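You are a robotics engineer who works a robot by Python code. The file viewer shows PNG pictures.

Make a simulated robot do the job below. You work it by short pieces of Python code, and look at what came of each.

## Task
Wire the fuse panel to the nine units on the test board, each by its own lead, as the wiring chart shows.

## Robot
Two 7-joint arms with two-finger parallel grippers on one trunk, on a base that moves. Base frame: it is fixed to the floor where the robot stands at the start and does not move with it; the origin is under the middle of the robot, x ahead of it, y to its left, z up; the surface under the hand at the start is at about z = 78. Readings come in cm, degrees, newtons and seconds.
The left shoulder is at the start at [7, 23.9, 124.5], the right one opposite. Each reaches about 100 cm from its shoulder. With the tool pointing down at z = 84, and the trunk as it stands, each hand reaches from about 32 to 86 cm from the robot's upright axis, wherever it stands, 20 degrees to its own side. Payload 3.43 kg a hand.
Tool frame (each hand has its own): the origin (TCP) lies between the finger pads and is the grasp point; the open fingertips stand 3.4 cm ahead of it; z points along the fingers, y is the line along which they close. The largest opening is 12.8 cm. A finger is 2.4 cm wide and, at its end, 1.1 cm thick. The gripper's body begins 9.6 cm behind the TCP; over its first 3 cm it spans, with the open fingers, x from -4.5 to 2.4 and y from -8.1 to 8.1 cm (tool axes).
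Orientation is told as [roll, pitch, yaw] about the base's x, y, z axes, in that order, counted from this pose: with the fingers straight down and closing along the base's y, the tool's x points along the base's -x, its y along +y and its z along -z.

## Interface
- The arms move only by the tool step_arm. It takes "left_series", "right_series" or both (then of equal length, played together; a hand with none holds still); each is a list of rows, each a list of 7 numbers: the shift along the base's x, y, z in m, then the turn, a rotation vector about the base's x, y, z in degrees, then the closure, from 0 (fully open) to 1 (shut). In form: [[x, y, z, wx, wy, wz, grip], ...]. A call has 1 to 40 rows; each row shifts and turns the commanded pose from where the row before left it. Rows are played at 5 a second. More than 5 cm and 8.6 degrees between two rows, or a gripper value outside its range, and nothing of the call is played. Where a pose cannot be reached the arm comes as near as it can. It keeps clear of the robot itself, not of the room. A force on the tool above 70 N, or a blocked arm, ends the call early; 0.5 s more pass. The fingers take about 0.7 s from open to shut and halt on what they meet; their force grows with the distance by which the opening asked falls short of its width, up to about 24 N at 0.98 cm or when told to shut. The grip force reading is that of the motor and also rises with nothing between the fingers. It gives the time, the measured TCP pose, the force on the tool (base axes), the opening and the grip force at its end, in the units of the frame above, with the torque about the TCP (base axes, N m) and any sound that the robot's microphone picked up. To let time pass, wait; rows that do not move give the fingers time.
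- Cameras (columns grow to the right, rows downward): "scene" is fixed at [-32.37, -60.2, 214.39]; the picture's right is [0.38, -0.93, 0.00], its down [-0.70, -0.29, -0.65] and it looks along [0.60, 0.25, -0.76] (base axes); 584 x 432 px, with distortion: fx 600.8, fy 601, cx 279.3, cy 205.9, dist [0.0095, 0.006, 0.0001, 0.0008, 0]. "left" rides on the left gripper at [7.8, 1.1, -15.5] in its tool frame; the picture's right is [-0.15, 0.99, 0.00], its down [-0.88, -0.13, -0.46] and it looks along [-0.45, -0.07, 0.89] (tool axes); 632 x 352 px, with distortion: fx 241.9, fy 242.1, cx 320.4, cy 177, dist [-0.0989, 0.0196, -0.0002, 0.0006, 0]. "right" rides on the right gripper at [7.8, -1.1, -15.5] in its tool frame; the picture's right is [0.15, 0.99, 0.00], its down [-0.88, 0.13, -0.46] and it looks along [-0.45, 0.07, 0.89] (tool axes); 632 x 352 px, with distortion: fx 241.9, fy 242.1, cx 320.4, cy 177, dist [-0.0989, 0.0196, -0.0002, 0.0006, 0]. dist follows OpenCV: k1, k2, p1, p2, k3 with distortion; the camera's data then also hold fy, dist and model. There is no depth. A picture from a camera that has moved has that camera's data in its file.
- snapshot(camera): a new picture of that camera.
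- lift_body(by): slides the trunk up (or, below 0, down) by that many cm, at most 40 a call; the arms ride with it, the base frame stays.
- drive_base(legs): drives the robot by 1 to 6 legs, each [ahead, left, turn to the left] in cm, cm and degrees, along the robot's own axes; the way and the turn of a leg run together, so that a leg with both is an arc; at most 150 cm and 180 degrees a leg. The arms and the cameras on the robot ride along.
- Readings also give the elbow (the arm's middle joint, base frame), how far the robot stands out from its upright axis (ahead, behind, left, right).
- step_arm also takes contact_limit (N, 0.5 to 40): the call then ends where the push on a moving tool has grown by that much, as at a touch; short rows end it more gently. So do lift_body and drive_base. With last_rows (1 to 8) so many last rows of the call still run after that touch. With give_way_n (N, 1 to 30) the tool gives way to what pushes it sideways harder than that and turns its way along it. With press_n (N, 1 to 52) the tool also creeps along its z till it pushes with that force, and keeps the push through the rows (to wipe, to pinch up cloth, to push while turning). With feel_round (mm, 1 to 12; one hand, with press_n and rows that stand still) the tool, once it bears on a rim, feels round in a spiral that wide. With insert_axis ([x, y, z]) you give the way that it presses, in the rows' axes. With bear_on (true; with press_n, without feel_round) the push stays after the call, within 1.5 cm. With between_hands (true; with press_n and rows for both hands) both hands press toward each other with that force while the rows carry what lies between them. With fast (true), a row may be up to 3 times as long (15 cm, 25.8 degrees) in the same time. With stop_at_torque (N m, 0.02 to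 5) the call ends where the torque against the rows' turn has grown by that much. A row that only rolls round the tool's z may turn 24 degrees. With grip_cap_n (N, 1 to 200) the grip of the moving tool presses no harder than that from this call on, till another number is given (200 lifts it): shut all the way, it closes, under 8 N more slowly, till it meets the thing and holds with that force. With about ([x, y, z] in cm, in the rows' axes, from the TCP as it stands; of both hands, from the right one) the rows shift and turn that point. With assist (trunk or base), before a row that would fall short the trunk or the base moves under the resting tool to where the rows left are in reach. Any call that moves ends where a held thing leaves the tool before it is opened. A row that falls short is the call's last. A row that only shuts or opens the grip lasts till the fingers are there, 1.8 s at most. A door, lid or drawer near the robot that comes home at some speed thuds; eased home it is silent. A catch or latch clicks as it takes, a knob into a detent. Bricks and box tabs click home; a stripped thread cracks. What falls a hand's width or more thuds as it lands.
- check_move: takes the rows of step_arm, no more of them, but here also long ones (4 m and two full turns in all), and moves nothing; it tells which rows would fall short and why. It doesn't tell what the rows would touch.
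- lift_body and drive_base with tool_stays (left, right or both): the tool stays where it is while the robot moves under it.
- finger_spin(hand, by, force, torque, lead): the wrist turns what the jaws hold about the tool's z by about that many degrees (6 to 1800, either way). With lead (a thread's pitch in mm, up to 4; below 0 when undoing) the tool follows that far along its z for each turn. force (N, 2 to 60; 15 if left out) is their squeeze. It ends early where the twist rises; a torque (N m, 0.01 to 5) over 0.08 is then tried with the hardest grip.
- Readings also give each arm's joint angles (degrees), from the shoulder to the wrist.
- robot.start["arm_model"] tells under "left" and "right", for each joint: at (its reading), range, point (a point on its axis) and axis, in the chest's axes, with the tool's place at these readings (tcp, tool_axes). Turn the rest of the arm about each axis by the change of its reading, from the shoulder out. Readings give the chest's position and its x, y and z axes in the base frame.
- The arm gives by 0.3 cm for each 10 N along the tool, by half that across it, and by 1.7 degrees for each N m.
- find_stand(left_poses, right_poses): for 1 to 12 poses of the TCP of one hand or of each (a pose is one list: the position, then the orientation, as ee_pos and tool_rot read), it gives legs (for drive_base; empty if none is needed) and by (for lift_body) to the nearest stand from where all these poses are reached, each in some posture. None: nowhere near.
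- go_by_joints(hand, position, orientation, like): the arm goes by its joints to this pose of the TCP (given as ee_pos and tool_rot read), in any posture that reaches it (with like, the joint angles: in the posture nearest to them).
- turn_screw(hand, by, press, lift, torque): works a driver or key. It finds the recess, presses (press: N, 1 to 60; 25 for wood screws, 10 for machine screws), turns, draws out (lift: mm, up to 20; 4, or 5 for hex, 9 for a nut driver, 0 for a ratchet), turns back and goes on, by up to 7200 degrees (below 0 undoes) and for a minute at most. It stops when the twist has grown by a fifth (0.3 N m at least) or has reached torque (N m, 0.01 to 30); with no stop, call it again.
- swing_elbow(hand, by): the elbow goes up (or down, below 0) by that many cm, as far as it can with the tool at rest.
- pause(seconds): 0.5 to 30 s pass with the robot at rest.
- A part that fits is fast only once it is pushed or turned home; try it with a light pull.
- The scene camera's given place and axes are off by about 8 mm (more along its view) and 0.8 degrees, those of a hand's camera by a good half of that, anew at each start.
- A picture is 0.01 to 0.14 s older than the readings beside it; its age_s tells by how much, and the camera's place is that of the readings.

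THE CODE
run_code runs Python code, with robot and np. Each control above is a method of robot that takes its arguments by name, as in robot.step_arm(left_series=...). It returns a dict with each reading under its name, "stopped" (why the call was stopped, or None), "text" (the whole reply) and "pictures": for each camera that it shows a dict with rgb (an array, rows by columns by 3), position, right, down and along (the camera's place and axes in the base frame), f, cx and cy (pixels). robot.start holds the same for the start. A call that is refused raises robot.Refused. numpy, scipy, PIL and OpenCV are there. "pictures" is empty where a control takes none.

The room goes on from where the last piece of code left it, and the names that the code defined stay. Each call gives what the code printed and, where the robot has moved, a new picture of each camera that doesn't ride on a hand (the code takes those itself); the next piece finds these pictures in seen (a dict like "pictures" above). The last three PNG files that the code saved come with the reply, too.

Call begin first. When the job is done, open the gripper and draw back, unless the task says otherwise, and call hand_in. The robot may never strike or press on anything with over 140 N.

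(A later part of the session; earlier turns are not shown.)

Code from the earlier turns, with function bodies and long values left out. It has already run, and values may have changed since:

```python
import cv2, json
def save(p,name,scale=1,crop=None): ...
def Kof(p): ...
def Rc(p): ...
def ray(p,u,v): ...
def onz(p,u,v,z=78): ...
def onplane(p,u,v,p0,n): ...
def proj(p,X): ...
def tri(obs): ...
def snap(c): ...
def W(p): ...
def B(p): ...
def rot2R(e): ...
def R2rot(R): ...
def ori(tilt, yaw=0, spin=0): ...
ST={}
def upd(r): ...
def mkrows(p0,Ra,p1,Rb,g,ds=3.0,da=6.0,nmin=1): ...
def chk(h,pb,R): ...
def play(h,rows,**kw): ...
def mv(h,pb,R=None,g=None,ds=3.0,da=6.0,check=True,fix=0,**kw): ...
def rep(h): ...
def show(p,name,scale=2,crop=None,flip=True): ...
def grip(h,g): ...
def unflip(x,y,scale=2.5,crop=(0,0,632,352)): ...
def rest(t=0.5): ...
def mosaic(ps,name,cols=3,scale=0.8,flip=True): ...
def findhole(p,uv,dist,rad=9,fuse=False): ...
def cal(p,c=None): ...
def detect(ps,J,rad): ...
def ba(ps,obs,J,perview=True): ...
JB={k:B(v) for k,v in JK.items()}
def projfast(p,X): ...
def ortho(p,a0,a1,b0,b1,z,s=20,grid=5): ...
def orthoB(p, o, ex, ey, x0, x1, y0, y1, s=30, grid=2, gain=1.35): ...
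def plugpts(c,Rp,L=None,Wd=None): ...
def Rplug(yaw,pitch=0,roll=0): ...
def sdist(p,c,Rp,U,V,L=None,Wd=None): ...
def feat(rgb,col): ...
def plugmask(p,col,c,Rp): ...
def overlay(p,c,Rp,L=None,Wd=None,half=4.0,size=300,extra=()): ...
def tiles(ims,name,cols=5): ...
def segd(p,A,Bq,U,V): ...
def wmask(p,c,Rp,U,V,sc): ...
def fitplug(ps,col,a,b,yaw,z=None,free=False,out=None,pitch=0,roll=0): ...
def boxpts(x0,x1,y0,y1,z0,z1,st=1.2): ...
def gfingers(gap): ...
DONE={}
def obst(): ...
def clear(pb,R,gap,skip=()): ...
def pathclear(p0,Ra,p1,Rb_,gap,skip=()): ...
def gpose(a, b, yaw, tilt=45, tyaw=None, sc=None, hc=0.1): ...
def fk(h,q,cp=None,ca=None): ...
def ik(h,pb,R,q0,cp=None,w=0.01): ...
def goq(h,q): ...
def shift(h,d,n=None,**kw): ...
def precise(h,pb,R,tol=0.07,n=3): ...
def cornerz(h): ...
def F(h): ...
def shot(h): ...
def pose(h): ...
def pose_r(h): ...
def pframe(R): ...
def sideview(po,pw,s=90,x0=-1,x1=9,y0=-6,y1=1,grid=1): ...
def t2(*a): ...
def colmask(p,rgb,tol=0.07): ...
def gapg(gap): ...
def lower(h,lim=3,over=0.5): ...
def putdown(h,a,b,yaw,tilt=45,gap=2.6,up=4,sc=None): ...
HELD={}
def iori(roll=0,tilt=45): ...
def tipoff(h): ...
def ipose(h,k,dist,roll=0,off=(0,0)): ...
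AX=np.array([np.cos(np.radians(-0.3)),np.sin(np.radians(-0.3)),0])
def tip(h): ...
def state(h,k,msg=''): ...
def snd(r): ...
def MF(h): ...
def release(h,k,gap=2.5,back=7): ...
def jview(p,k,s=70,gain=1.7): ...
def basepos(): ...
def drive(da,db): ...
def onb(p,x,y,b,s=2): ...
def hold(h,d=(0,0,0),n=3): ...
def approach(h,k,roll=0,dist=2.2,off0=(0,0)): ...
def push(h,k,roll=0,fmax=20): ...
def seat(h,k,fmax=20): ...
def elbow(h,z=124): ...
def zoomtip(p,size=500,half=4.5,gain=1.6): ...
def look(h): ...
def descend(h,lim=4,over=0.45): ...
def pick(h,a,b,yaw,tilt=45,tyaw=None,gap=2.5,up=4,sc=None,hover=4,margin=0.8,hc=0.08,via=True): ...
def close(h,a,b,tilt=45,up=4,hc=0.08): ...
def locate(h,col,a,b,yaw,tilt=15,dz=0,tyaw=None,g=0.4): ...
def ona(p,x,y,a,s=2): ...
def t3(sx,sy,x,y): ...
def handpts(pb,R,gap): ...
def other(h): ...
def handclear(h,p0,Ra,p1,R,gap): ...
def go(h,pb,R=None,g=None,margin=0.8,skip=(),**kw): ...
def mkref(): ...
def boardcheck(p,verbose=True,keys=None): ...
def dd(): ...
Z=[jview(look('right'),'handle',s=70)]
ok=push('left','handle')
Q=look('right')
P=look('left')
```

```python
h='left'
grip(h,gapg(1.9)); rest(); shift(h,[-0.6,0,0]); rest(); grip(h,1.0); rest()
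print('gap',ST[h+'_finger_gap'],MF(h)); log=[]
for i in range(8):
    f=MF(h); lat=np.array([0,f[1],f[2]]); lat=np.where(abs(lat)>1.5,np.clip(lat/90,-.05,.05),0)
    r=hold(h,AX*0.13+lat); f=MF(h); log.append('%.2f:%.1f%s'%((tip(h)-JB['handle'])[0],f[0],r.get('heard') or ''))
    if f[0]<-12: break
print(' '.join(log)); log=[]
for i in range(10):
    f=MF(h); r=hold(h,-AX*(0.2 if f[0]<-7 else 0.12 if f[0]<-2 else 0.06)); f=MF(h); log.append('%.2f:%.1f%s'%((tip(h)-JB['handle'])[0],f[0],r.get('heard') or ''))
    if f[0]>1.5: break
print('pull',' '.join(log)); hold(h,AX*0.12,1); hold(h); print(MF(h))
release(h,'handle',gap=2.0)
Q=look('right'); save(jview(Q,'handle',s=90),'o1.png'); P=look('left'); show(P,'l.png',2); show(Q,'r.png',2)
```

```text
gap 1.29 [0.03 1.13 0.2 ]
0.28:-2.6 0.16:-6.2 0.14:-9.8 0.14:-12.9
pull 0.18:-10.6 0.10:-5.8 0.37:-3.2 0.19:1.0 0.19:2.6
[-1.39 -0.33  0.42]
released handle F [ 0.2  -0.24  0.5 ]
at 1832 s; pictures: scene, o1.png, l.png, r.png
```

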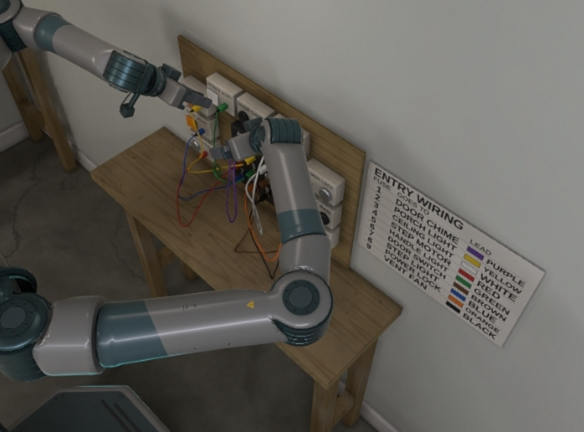

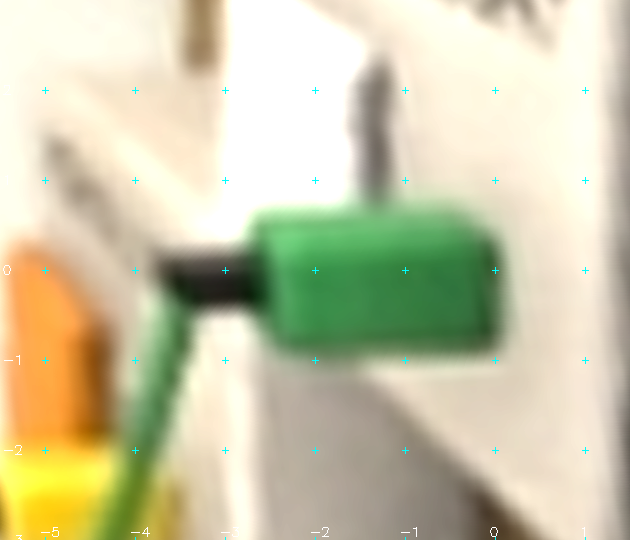

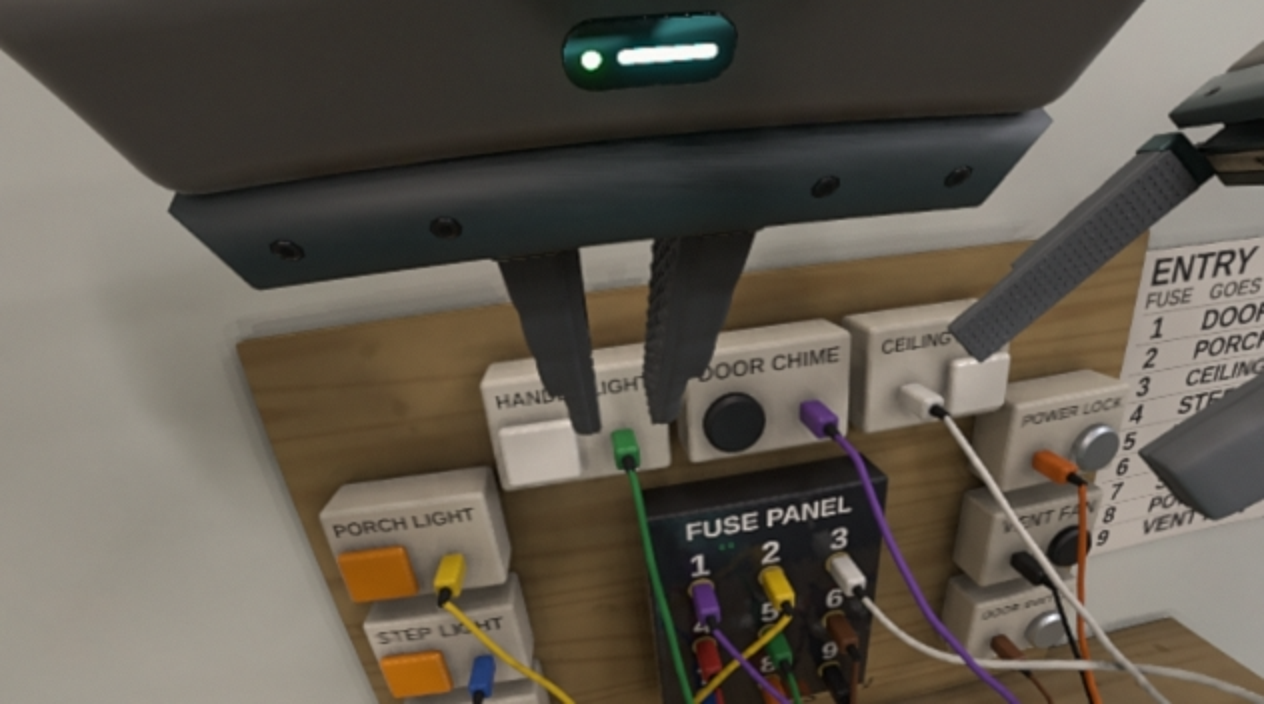

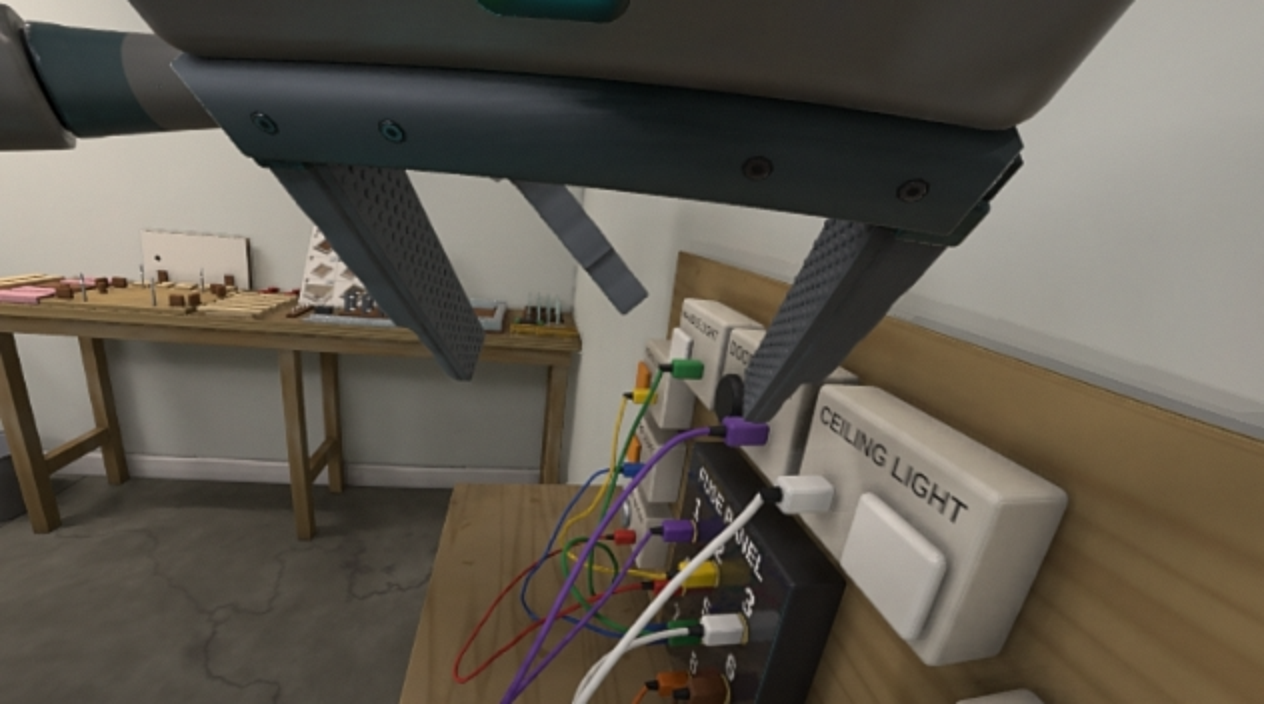

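```python
Qa=Q
go('left',[50,22,122],ori(42,-30))
go('left',[50,34,118],ori(45,-65),g=0.1)
go('left',[56,33,113],ori(45,-80)); Pa=look('left')
go('left',[56,34,100],ori(45,-80)); Pb=look('left')
go('right',[52,-22,120],ori(45,70))
go('right',[56,-31,112],ori(45,80)); Qb=look('right')
go('right',[56,-31,100],ori(45,80)); Qc=look('right')
def lab(im,t):
    im=cv2.resize(im,(280,240)); cv2.putText(im,t,(40,20),0,0.7,(0,0,255),2); return im
views=[('1',Pa),('2',Pa),('3',Qb),('4',Pb),('5',Qb),('6',Qc),('7',Pb),('8',Qc),('9',Qc),('porch',Pa),('steplight',Pb),('motor',Pb),('lock',Qb),('fan',Qc),('switch',Qc),('handle',Qa),('chime',Qa),('ceiling',Qa)]
ims=[lab(jview(p,k,s=50,gain=1.5),k) for k,p in views]
G=np.vstack([np.hstack(ims[i*6:i*6+6]) for i in range(3)]); save(G,'o1.png')
show(Pb,'l.png',2); show(Qc,'r.png',2)
```

```text
at 1847 s; pictures: scene, o1.png, l.png, r.png
```

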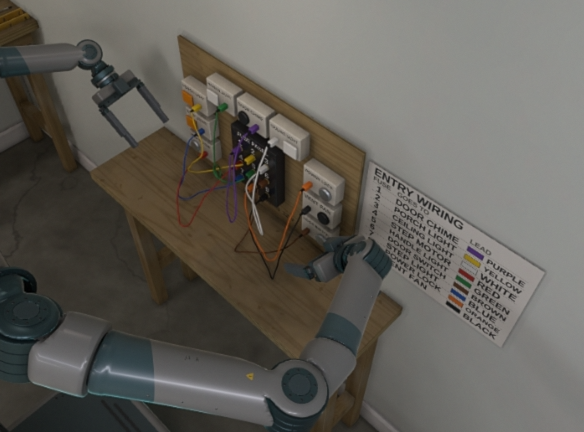

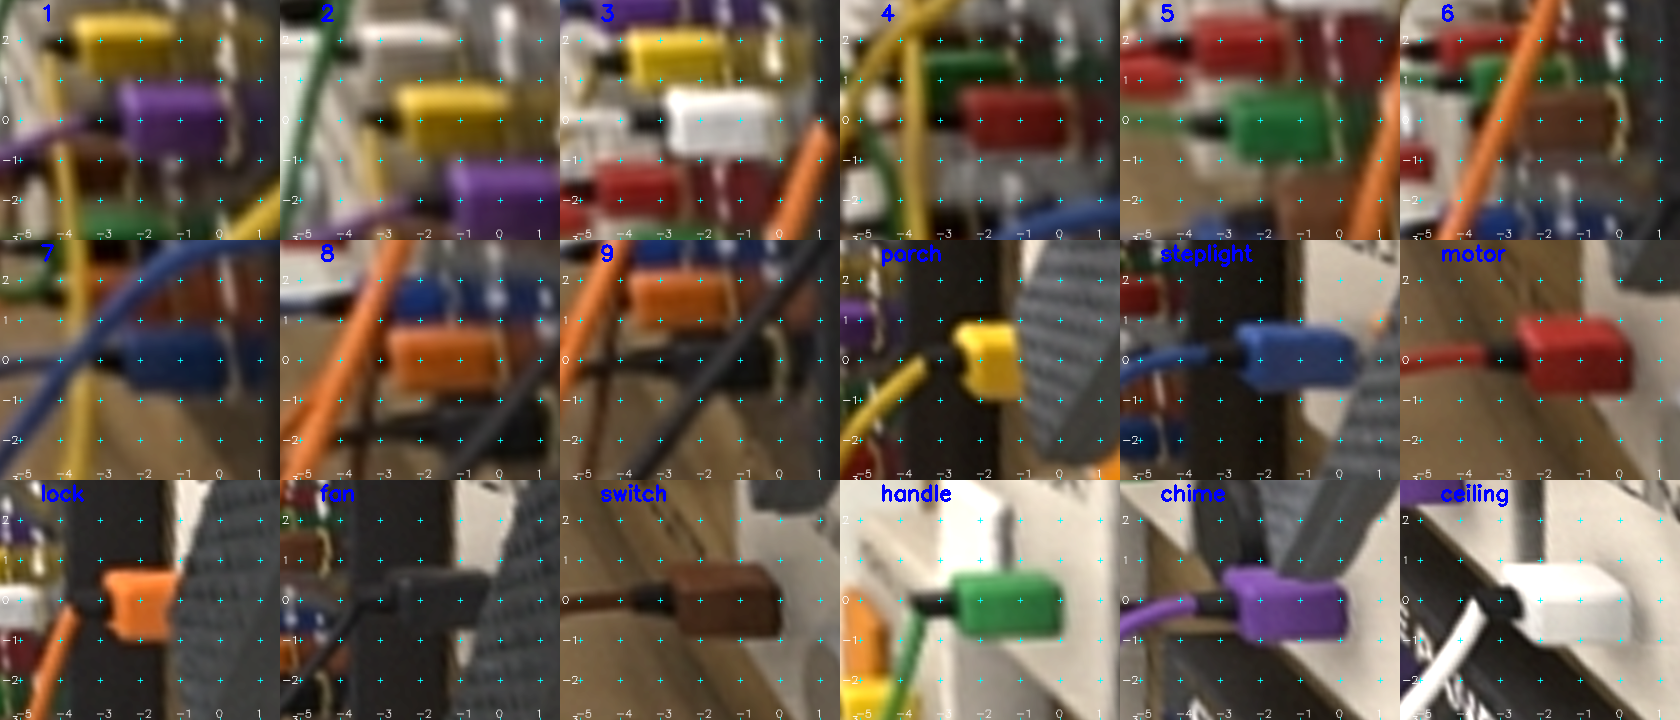

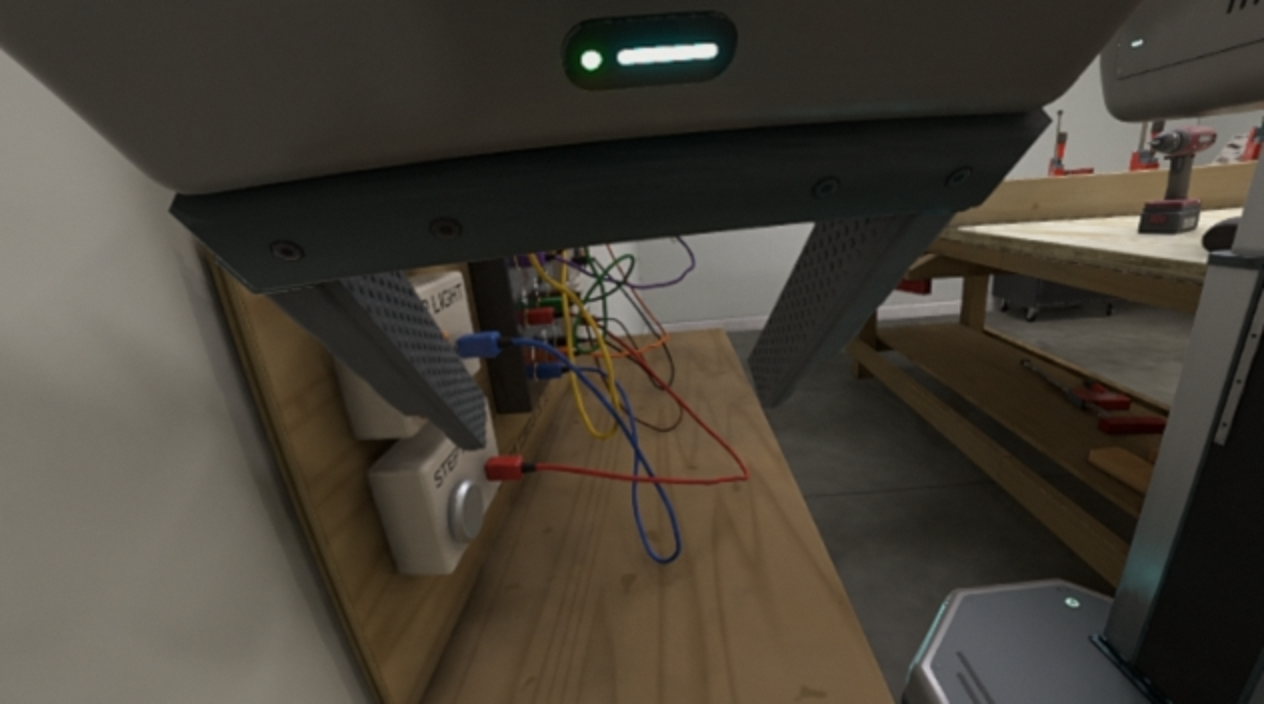

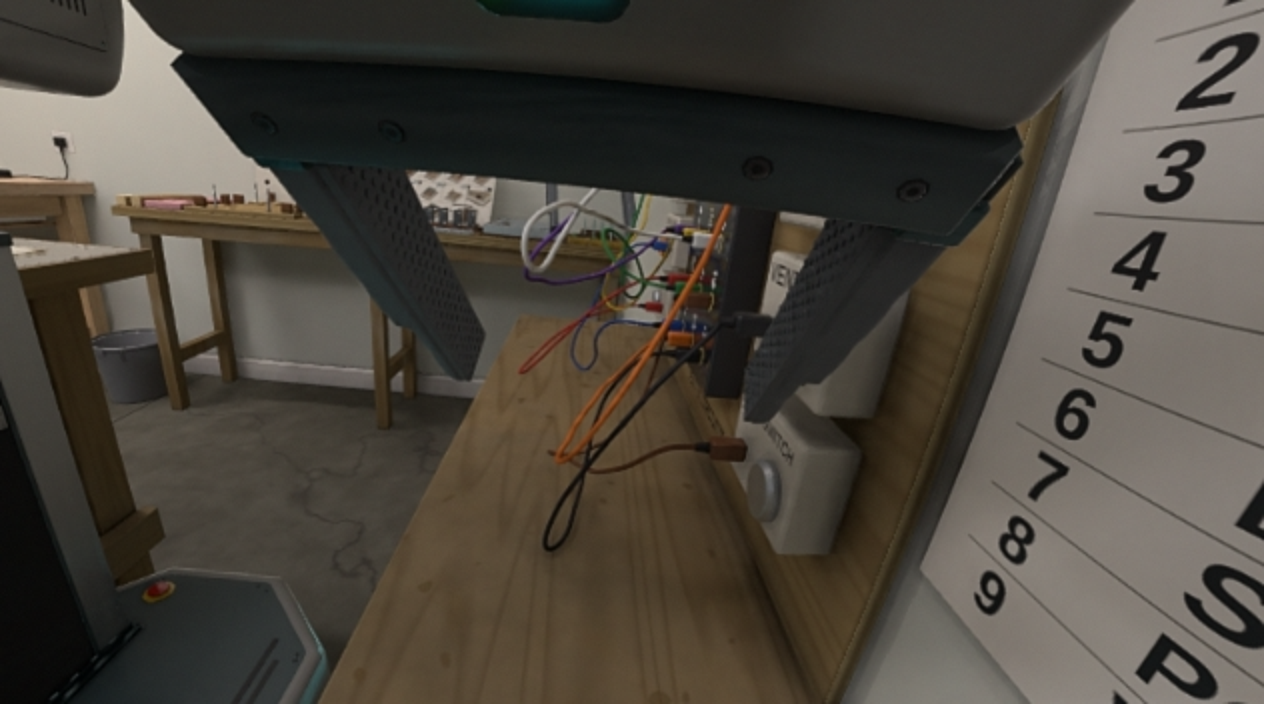

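```python
go('left',[55,35,117],ori(45,-68)); Pa2=look('left')
go('right',[55,-32,107],ori(45,68)); Qb2=look('right')
go('right',[55,-32,117],ori(45,68)); Qc2=look('right')
ims=[lab(jview(p,k,s=50,gain=1.3),k) for k,p in [('porch',Pa2),('steplight',Pa2),('lock',Qc2),('fan',Qb2),('fan',Qc2)]]
save(np.hstack(ims),'o1.png')
go('left',[44,34,114],ori(30,-35),g=0.0)
go('right',[44,-30,114],ori(30,35),g=0.0)
drive(-15,0)
go('right',[33,-8,113],ori(42,0))
Q=look('right'); show(Q,'r.png',2.4)
save(orthoB(Q,[67.35,0,0],[0,-1,0],[0,0,1],-34,60,80,122,16,0,1.3),'o2.png')
rep('left'); rep('right')
```

```text
drive stopped in leg 1: the robot was blocked (the scanner: something stands in the base's way); the commanded pose is now the measured one (array([-12.52,   1.22]), 0.5)
Traceback (most recent call last):
  File "code146", line 9, in <module>
    go('right',[33,-8,113],ori(42,0))
    ~~^^^^^^^^^^^^^^^^^^^^^^^^^^^^^^^
  File "code98", line 20, in go
    r=mv(h,pb,R,g,**kw)
  File "code6", line 14, in mv
    if 'every row is in reach' not in c['text']: raise RuntimeError(c['text'])
                                                 ^^^^^^^^^^^^^^^^^^^^^^^^^^^^^
RuntimeError: right hand would fall short: row 3, 4, 5, 6 (row 3: joint 4 at its end (1 is at the shoulder); short by 1.9 cm and 3.0 degrees; the last pose is in reach with the trunk moved by -20.0 cm; with assist the robot looks for a place from which the rows are in reach)
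at 1859 s; pictures: scene, o1.png
```

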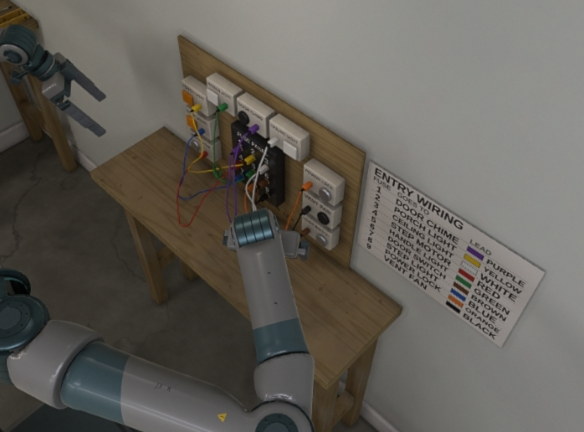

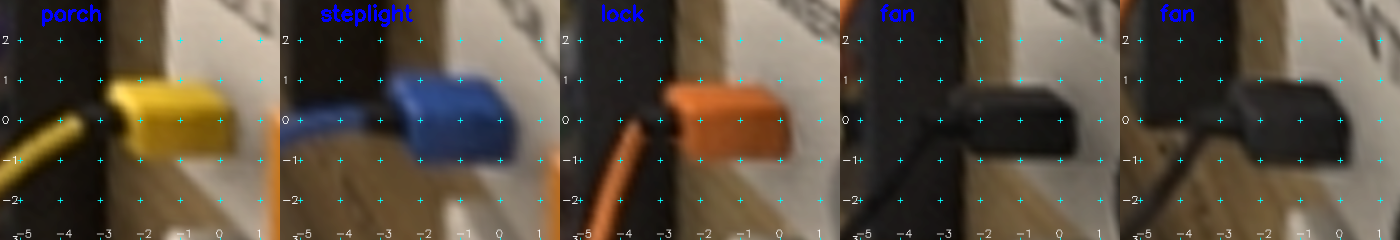

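```python
go('right',[42,-12,119],ori(30,10))
Q=look('right'); show(Q,'r.png',2.2)
go('right',[37,-34,116],ori(12,20))
go('left',[37,36,116],ori(12,-20))
r=robot.pause(seconds=3); print(r.get('heard'))
p=robot.snapshot(camera='scene')['pictures']['scene']
im=cv2.resize(p['rgb'][20:330,130:560],None,fx=3.2,fy=3.2,interpolation=cv2.INTER_CUBIC); save(np.clip(im*1.3,0,255).astype(np.uint8),'o2.png')
rep('left'); rep('right'); print(sorted(DONE),len(DONE))
```

```text
None
left pos [ 37.    36.   116.16] z [ 0.2  -0.07 -0.98] y [0.34 0.94 0.  ] F [-0.47 -0.18 -0.2 ] gap 12.8 gf 0.2 J [99.7, 70.1, -86.4, 127.9, 92.7, -88.2, 37.7] elb [ 11.55  63.92 133.95]
right pos [ 37.02 -34.1  116.11] z [ 0.2   0.07 -0.98] y [-0.34  0.94 -0.  ] F [0.08 0.35 0.4 ] gap 12.79 gf 0.0 J [89.6, 70.6, -74.4, 128.6, 91.6, -92.7, 38.7] elb [ 12.56 -62.07 131.55]
['1', '2', '3', '4', '5', '6', '7', '8', '9', 'ceiling', 'chime', 'fan', 'handle', 'lock', 'motor', 'porch', 'steplight', 'switch'] 18
at 1868 s; pictures: scene, r.png, o2.png
```

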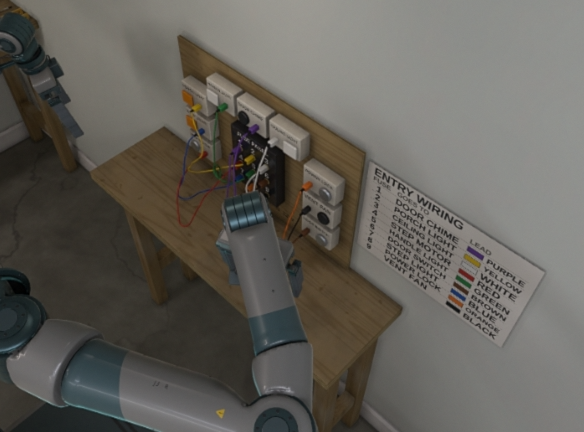

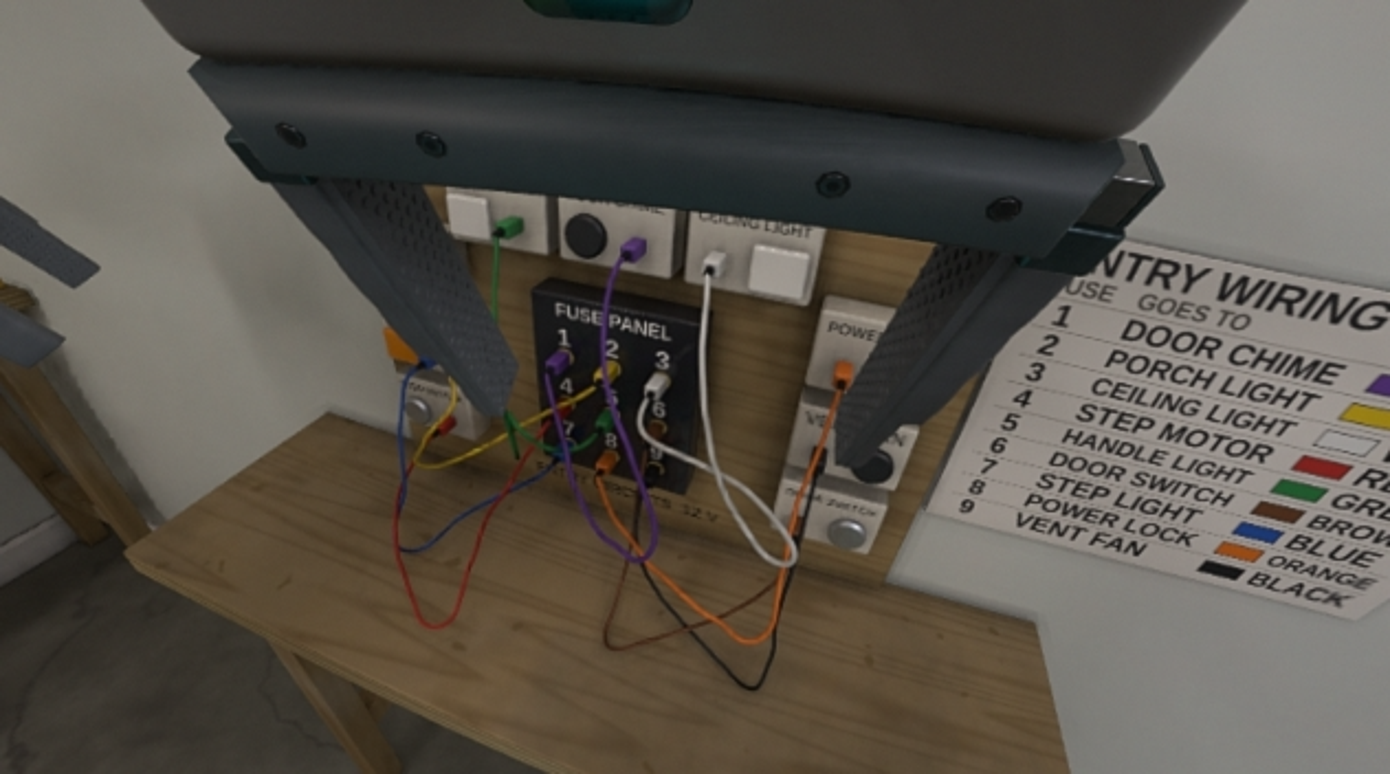

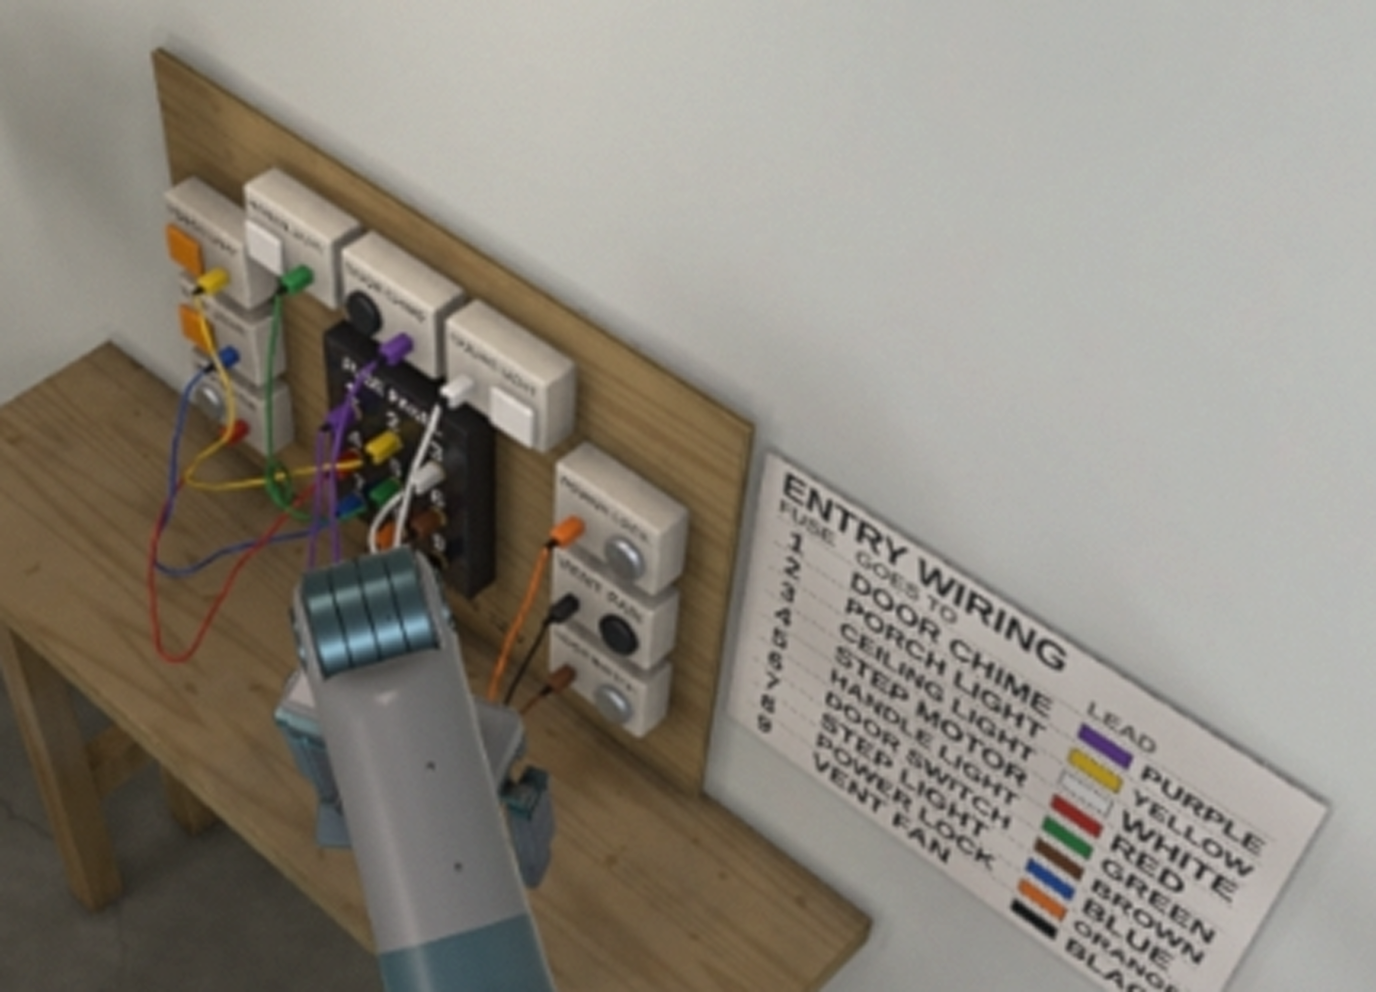

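Request:
hand_in()

```text
Handed in.
```

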